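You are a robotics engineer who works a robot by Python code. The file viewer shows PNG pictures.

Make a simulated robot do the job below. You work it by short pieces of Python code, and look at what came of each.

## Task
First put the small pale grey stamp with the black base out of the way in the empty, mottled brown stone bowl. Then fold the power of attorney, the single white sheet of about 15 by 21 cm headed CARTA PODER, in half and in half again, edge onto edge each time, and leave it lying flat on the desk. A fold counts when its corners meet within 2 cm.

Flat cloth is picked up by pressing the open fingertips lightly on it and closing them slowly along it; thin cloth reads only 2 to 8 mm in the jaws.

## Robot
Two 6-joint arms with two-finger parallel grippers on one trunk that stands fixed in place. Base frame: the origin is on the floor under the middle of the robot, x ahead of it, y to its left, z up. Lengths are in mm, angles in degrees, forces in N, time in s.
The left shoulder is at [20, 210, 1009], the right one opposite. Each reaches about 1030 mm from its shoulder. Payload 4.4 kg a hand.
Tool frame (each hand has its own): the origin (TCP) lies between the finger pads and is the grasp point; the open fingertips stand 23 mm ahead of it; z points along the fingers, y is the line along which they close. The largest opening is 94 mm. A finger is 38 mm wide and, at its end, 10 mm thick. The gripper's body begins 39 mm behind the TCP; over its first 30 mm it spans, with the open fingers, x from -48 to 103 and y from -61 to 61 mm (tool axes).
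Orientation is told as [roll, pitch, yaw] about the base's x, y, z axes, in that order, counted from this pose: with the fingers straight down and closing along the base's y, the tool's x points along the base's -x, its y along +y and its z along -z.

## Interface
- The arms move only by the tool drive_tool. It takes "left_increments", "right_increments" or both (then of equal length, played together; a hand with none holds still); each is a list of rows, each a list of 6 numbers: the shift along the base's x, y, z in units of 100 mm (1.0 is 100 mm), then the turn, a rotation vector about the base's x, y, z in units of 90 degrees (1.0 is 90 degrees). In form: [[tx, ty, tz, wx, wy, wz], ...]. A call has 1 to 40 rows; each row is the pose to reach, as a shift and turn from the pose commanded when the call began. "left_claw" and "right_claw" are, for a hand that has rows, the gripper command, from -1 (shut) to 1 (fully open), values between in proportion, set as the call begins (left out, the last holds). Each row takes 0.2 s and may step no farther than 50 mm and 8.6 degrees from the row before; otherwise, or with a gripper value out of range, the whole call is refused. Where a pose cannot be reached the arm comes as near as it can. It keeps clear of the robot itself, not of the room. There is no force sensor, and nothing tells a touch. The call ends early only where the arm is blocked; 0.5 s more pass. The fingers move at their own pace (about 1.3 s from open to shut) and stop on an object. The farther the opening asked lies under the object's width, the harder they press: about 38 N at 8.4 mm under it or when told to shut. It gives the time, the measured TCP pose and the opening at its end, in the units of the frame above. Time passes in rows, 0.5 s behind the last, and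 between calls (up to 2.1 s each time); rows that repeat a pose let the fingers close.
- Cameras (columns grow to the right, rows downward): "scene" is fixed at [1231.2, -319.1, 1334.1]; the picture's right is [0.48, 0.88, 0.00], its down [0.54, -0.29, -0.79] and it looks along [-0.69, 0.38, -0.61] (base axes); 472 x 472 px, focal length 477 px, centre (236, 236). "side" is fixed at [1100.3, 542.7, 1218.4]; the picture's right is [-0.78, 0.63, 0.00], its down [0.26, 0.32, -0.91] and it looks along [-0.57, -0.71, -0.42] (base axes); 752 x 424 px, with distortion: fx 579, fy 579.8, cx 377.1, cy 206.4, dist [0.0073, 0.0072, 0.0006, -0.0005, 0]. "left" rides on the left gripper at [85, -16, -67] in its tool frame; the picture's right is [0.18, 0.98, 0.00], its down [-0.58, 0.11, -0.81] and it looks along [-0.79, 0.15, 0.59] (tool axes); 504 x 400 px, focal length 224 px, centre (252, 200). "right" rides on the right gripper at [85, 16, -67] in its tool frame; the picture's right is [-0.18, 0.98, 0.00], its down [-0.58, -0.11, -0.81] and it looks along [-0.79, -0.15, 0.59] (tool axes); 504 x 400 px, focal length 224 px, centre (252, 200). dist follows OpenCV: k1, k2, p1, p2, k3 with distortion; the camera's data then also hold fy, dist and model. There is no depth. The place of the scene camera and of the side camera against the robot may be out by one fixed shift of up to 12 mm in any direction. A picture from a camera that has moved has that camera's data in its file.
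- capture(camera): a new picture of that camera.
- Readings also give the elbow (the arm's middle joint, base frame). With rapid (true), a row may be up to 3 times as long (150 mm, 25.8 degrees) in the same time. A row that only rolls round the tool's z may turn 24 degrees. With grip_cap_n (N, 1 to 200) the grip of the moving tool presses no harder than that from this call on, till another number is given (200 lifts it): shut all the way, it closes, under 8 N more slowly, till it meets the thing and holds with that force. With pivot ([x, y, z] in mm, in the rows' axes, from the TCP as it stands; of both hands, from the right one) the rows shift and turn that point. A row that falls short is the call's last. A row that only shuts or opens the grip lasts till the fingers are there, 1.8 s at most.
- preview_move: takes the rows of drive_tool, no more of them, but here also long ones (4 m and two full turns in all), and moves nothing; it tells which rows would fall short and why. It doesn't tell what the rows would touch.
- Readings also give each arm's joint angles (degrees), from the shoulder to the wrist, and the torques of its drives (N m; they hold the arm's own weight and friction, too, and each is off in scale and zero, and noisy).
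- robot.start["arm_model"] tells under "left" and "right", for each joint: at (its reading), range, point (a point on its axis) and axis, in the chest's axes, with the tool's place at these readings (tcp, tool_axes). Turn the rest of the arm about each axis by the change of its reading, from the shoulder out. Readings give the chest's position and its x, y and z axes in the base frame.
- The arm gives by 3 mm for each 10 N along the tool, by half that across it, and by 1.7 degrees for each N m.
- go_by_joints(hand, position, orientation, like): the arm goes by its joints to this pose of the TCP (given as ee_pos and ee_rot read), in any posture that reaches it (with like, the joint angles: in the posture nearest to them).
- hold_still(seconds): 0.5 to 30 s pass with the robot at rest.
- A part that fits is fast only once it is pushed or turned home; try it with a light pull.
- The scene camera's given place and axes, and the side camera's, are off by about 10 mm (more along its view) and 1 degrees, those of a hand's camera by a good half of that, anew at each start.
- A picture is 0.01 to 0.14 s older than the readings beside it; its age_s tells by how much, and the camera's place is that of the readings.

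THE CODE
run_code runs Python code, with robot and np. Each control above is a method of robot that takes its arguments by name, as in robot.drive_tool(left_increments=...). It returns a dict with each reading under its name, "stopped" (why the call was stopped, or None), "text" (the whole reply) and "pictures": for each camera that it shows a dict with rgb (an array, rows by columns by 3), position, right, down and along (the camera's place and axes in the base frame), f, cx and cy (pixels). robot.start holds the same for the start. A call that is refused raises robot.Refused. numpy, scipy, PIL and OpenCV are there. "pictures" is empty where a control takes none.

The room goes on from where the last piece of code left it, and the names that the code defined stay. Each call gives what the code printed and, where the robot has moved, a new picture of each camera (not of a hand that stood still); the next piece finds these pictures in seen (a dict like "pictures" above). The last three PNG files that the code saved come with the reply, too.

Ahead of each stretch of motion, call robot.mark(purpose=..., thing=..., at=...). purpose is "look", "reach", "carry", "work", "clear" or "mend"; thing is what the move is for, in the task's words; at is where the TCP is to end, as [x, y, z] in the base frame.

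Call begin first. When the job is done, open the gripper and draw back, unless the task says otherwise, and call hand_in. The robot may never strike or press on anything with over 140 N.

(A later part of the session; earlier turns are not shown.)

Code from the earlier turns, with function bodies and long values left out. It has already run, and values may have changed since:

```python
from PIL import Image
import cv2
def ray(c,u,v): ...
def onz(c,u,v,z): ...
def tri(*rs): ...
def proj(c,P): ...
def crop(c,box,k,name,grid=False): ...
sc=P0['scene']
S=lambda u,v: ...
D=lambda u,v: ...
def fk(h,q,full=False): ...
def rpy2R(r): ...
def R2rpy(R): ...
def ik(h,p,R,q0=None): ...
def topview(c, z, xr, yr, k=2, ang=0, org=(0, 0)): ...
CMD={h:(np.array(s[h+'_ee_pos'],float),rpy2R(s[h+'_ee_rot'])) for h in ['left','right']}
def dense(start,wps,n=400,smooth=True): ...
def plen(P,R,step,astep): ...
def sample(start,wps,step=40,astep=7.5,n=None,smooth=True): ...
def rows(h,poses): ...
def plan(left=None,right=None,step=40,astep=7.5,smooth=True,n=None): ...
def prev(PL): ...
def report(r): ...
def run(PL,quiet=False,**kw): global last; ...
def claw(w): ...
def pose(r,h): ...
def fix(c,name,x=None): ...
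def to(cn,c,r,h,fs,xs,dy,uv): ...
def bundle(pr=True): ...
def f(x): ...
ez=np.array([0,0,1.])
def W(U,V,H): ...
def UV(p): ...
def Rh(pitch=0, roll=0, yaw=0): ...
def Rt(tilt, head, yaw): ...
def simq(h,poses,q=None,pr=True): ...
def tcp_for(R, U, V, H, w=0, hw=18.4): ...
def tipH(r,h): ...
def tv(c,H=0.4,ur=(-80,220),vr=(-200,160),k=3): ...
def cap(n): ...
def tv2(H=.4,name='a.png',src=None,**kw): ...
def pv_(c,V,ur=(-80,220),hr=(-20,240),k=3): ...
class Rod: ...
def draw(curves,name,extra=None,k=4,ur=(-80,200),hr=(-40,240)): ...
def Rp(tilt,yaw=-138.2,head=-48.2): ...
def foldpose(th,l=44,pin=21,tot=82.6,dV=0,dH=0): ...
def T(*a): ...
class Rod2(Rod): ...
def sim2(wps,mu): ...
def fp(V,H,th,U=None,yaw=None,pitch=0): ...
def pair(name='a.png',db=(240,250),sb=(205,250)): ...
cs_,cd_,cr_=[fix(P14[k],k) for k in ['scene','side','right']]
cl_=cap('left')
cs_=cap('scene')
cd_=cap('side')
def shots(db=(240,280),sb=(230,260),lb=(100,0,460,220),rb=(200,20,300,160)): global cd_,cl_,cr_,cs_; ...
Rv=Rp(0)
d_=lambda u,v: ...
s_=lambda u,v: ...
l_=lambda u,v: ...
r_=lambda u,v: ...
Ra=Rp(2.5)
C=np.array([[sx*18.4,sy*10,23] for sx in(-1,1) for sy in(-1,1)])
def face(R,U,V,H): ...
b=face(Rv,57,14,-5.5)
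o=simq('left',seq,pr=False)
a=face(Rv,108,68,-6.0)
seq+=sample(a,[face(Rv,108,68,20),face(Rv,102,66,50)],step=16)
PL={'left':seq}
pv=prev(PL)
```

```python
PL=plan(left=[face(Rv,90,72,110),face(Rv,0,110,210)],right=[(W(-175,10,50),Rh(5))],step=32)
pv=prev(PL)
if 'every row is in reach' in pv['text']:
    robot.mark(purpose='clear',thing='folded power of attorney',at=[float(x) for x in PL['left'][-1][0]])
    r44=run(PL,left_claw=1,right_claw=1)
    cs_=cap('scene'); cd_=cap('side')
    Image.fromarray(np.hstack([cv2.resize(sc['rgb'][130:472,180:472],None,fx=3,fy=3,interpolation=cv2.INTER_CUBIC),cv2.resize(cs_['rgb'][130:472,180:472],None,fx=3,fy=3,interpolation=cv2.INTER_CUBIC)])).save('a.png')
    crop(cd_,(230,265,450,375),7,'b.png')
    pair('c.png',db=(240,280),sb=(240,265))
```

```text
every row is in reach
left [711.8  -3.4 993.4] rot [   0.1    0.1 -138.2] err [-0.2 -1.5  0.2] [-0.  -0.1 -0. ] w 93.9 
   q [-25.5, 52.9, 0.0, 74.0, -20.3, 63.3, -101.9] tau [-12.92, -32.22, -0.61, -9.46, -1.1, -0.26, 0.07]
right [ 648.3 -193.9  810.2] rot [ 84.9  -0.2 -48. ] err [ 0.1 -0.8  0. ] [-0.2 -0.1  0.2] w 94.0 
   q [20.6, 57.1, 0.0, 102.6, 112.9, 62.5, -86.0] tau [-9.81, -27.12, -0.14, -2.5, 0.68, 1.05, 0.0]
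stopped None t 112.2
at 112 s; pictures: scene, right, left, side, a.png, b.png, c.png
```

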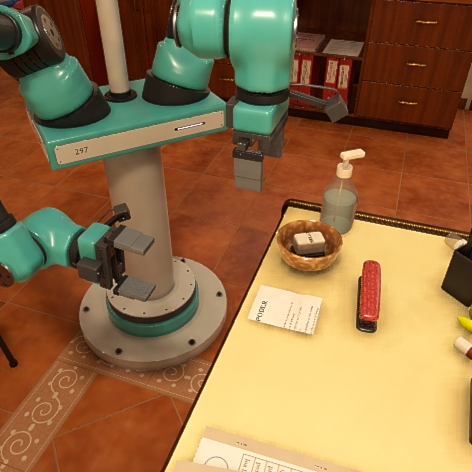

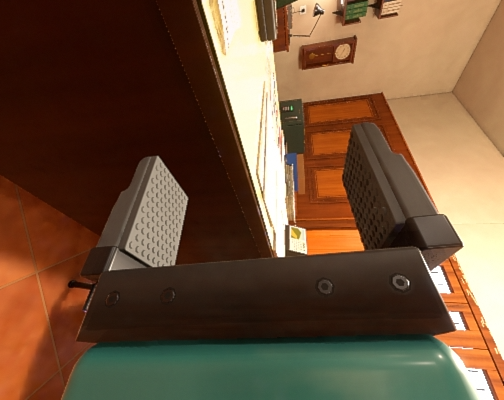

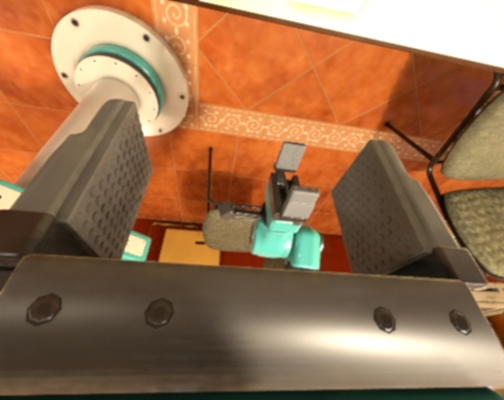

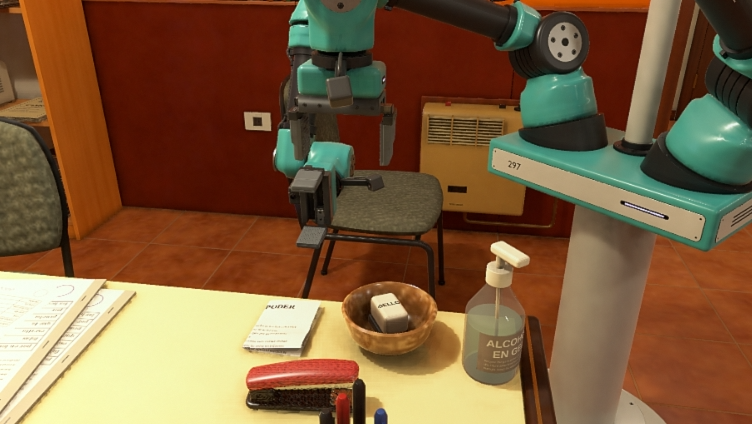

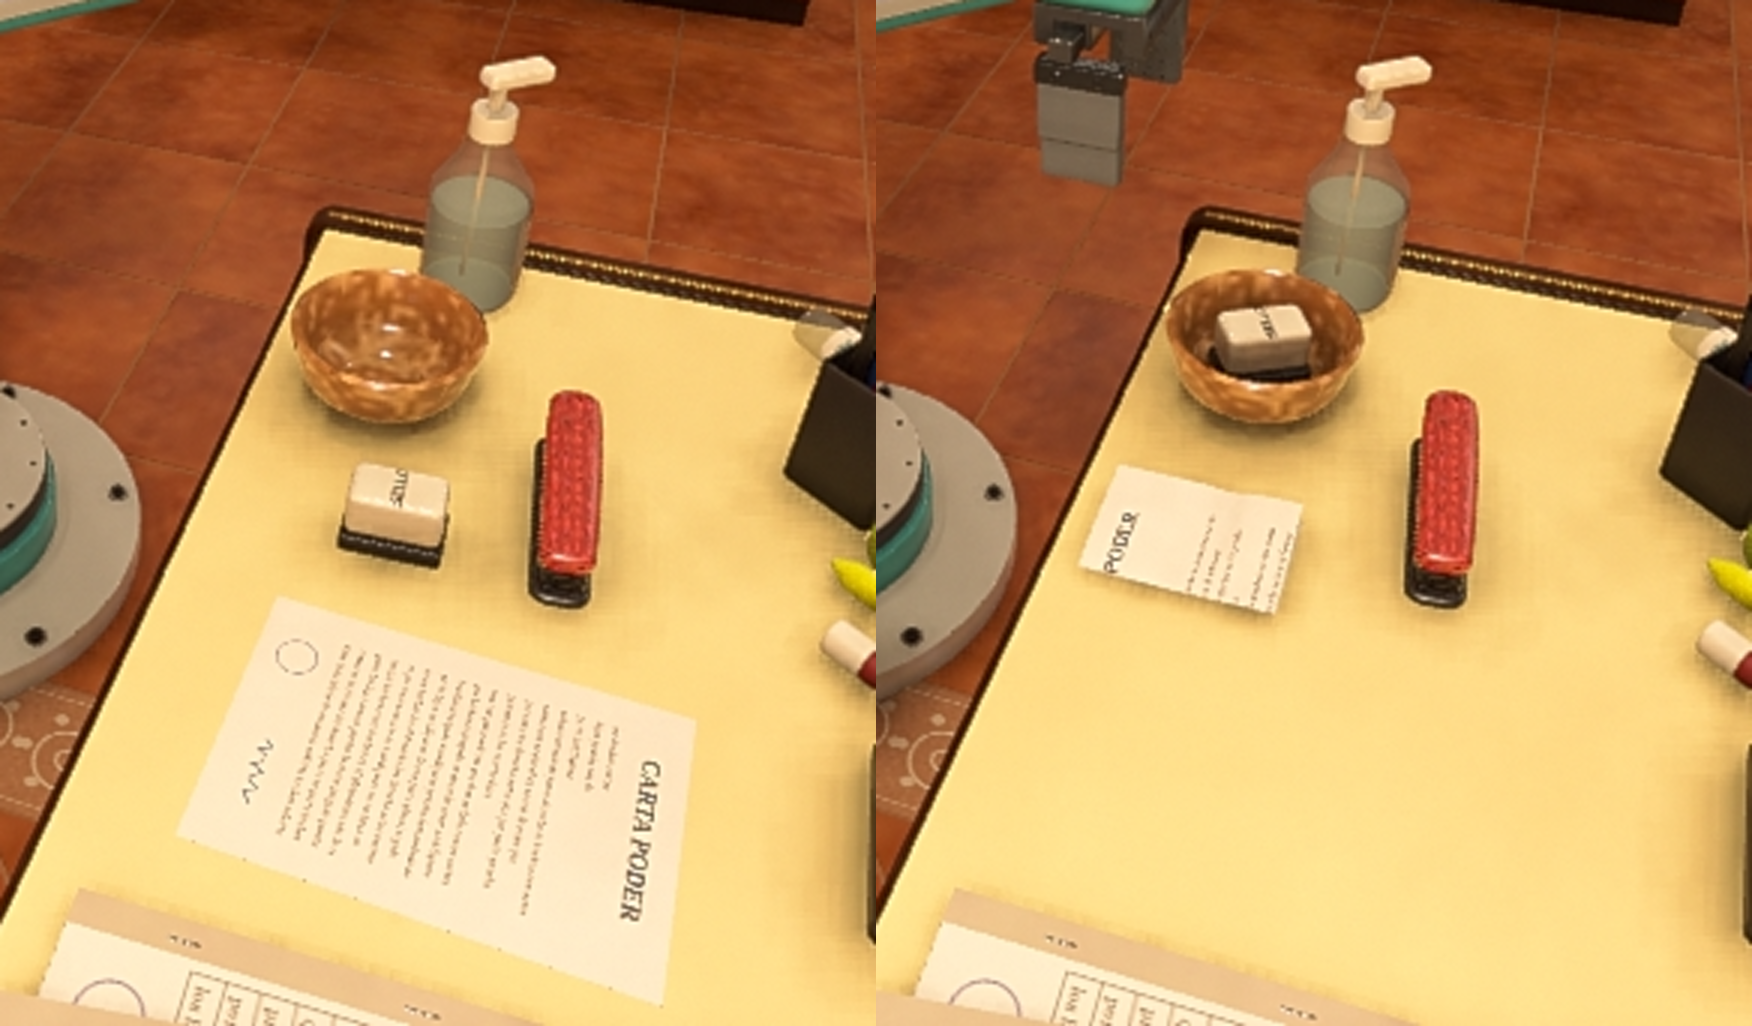

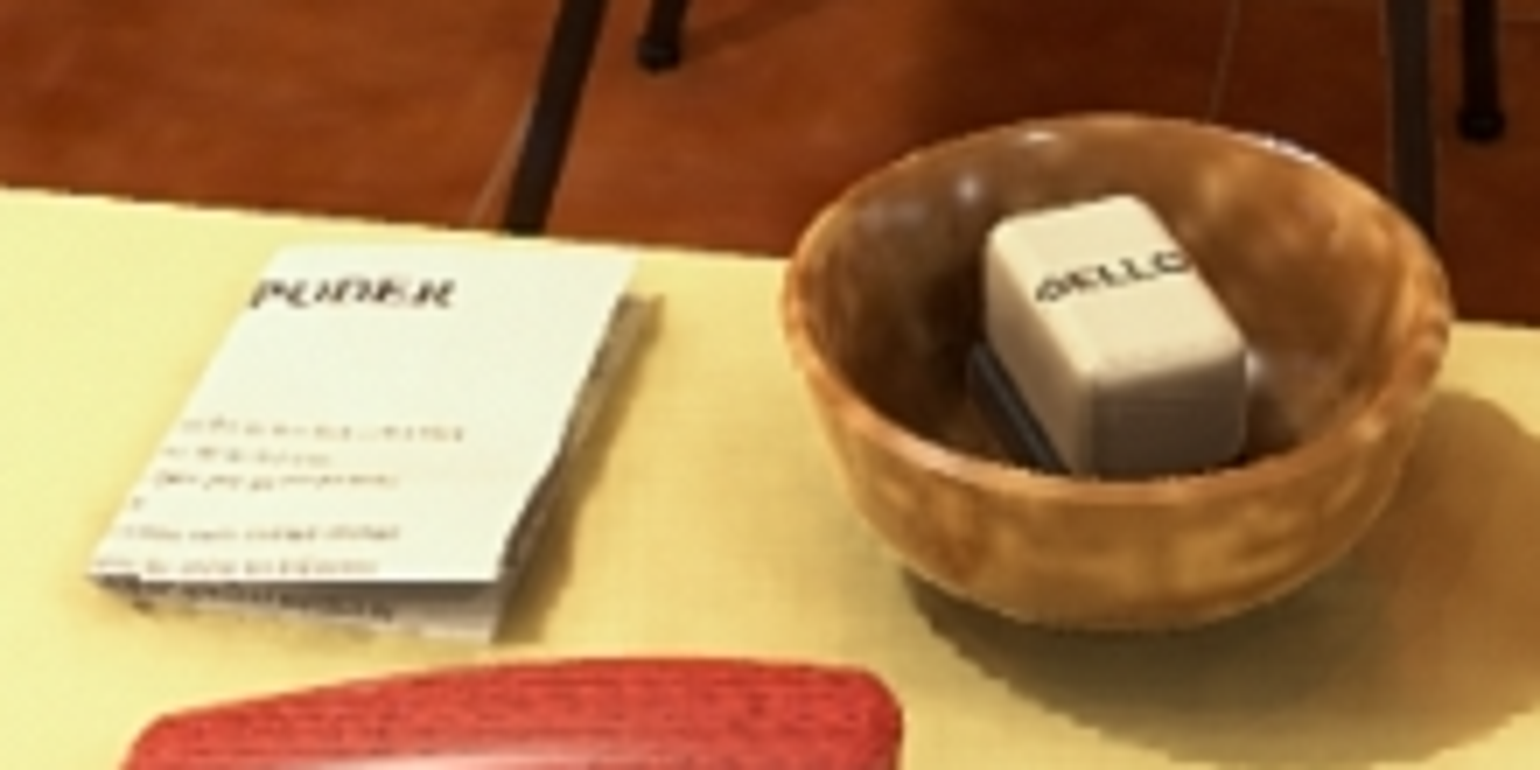

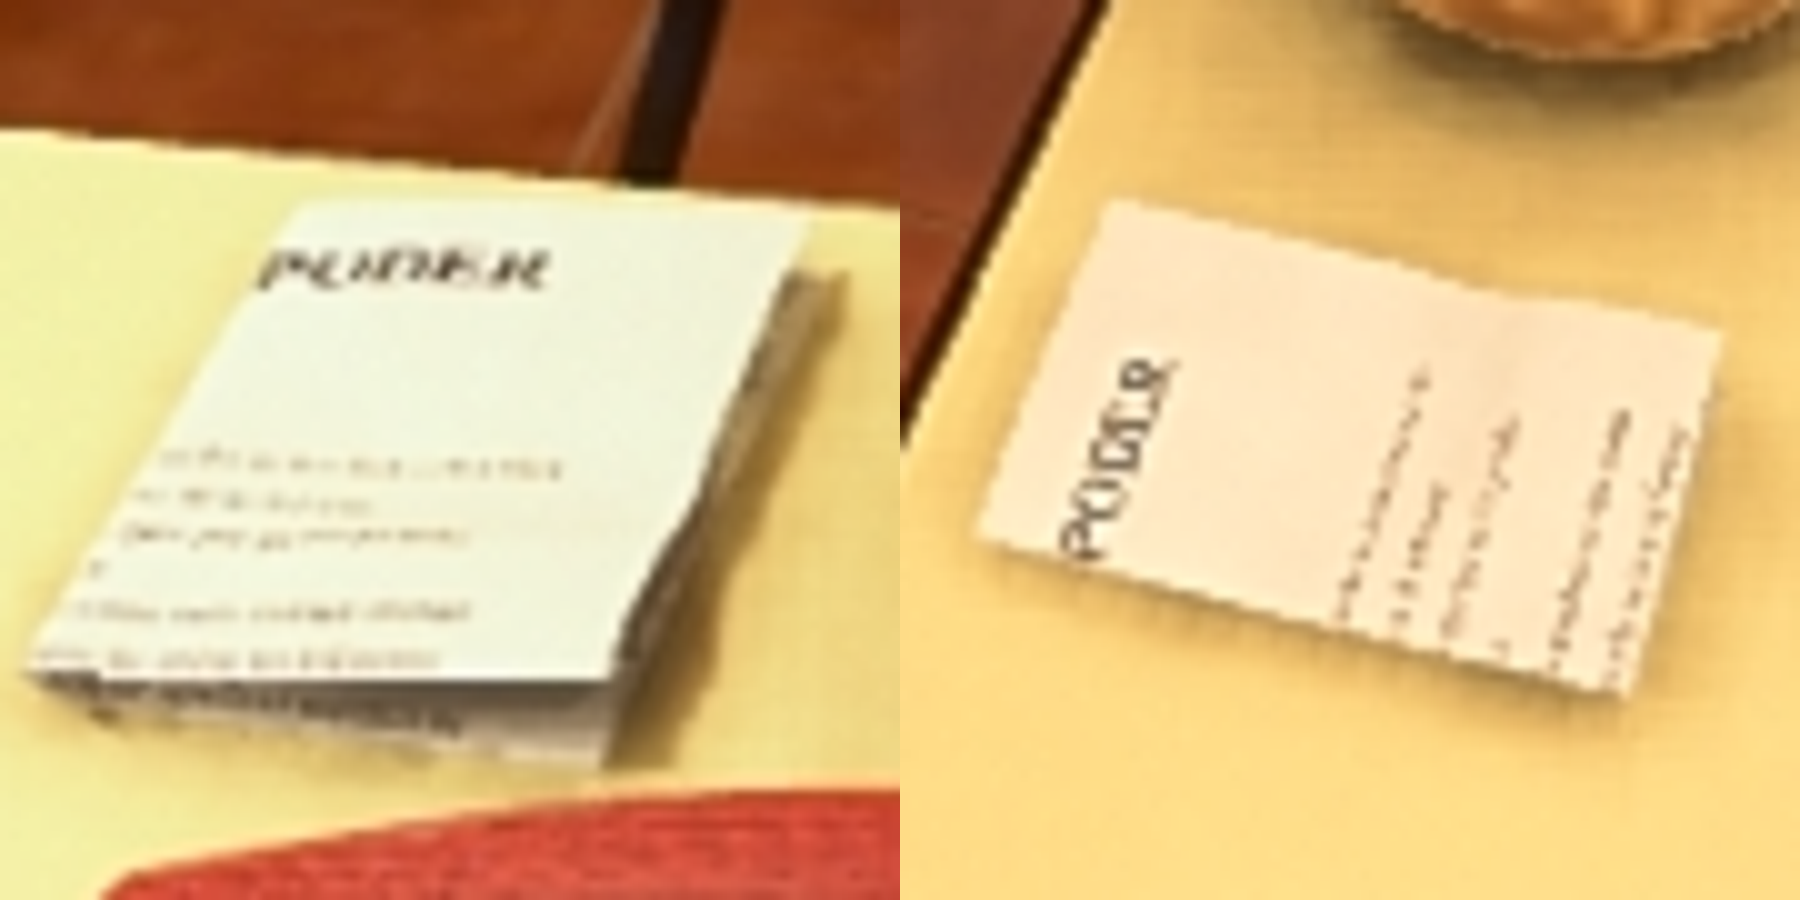

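```python
d_=lambda u,v:(cd_,240+u/10,280+v/10); s_=lambda u,v:(cs_,240+(u-900)/10,265+v/10)
print('top far',T(d_(610,680),s_(1724,332)),'base far',UV(onz(*d_(605,768),760.6)))
print('top near',T(d_(813,212),s_(1110,198)),'base near',UV(onz(*d_(828,278),760.6)))
print('crease far',T(d_(20,676),s_(1630,700)),'crease near',T(d_(300,203),s_(975,535)))
```

```text
top far (array([121.7,  79. ,  12.6]), [0.1, 0.1]) base far [123.1  78.1   0.4]
top near (array([17.5, 78.1,  9.7]), [0.3, 0.3]) base near [19.5 80.2  0.4]
crease far (array([122.8,   5. ,   4.7]), [0.1, 0.1]) crease near (array([17.5,  5. ,  3. ]), [0.3, 0.3])
at 112 s; pictures: none, as the robot has not moved
```

Request:
hand_in()

```text
Handed in.
```

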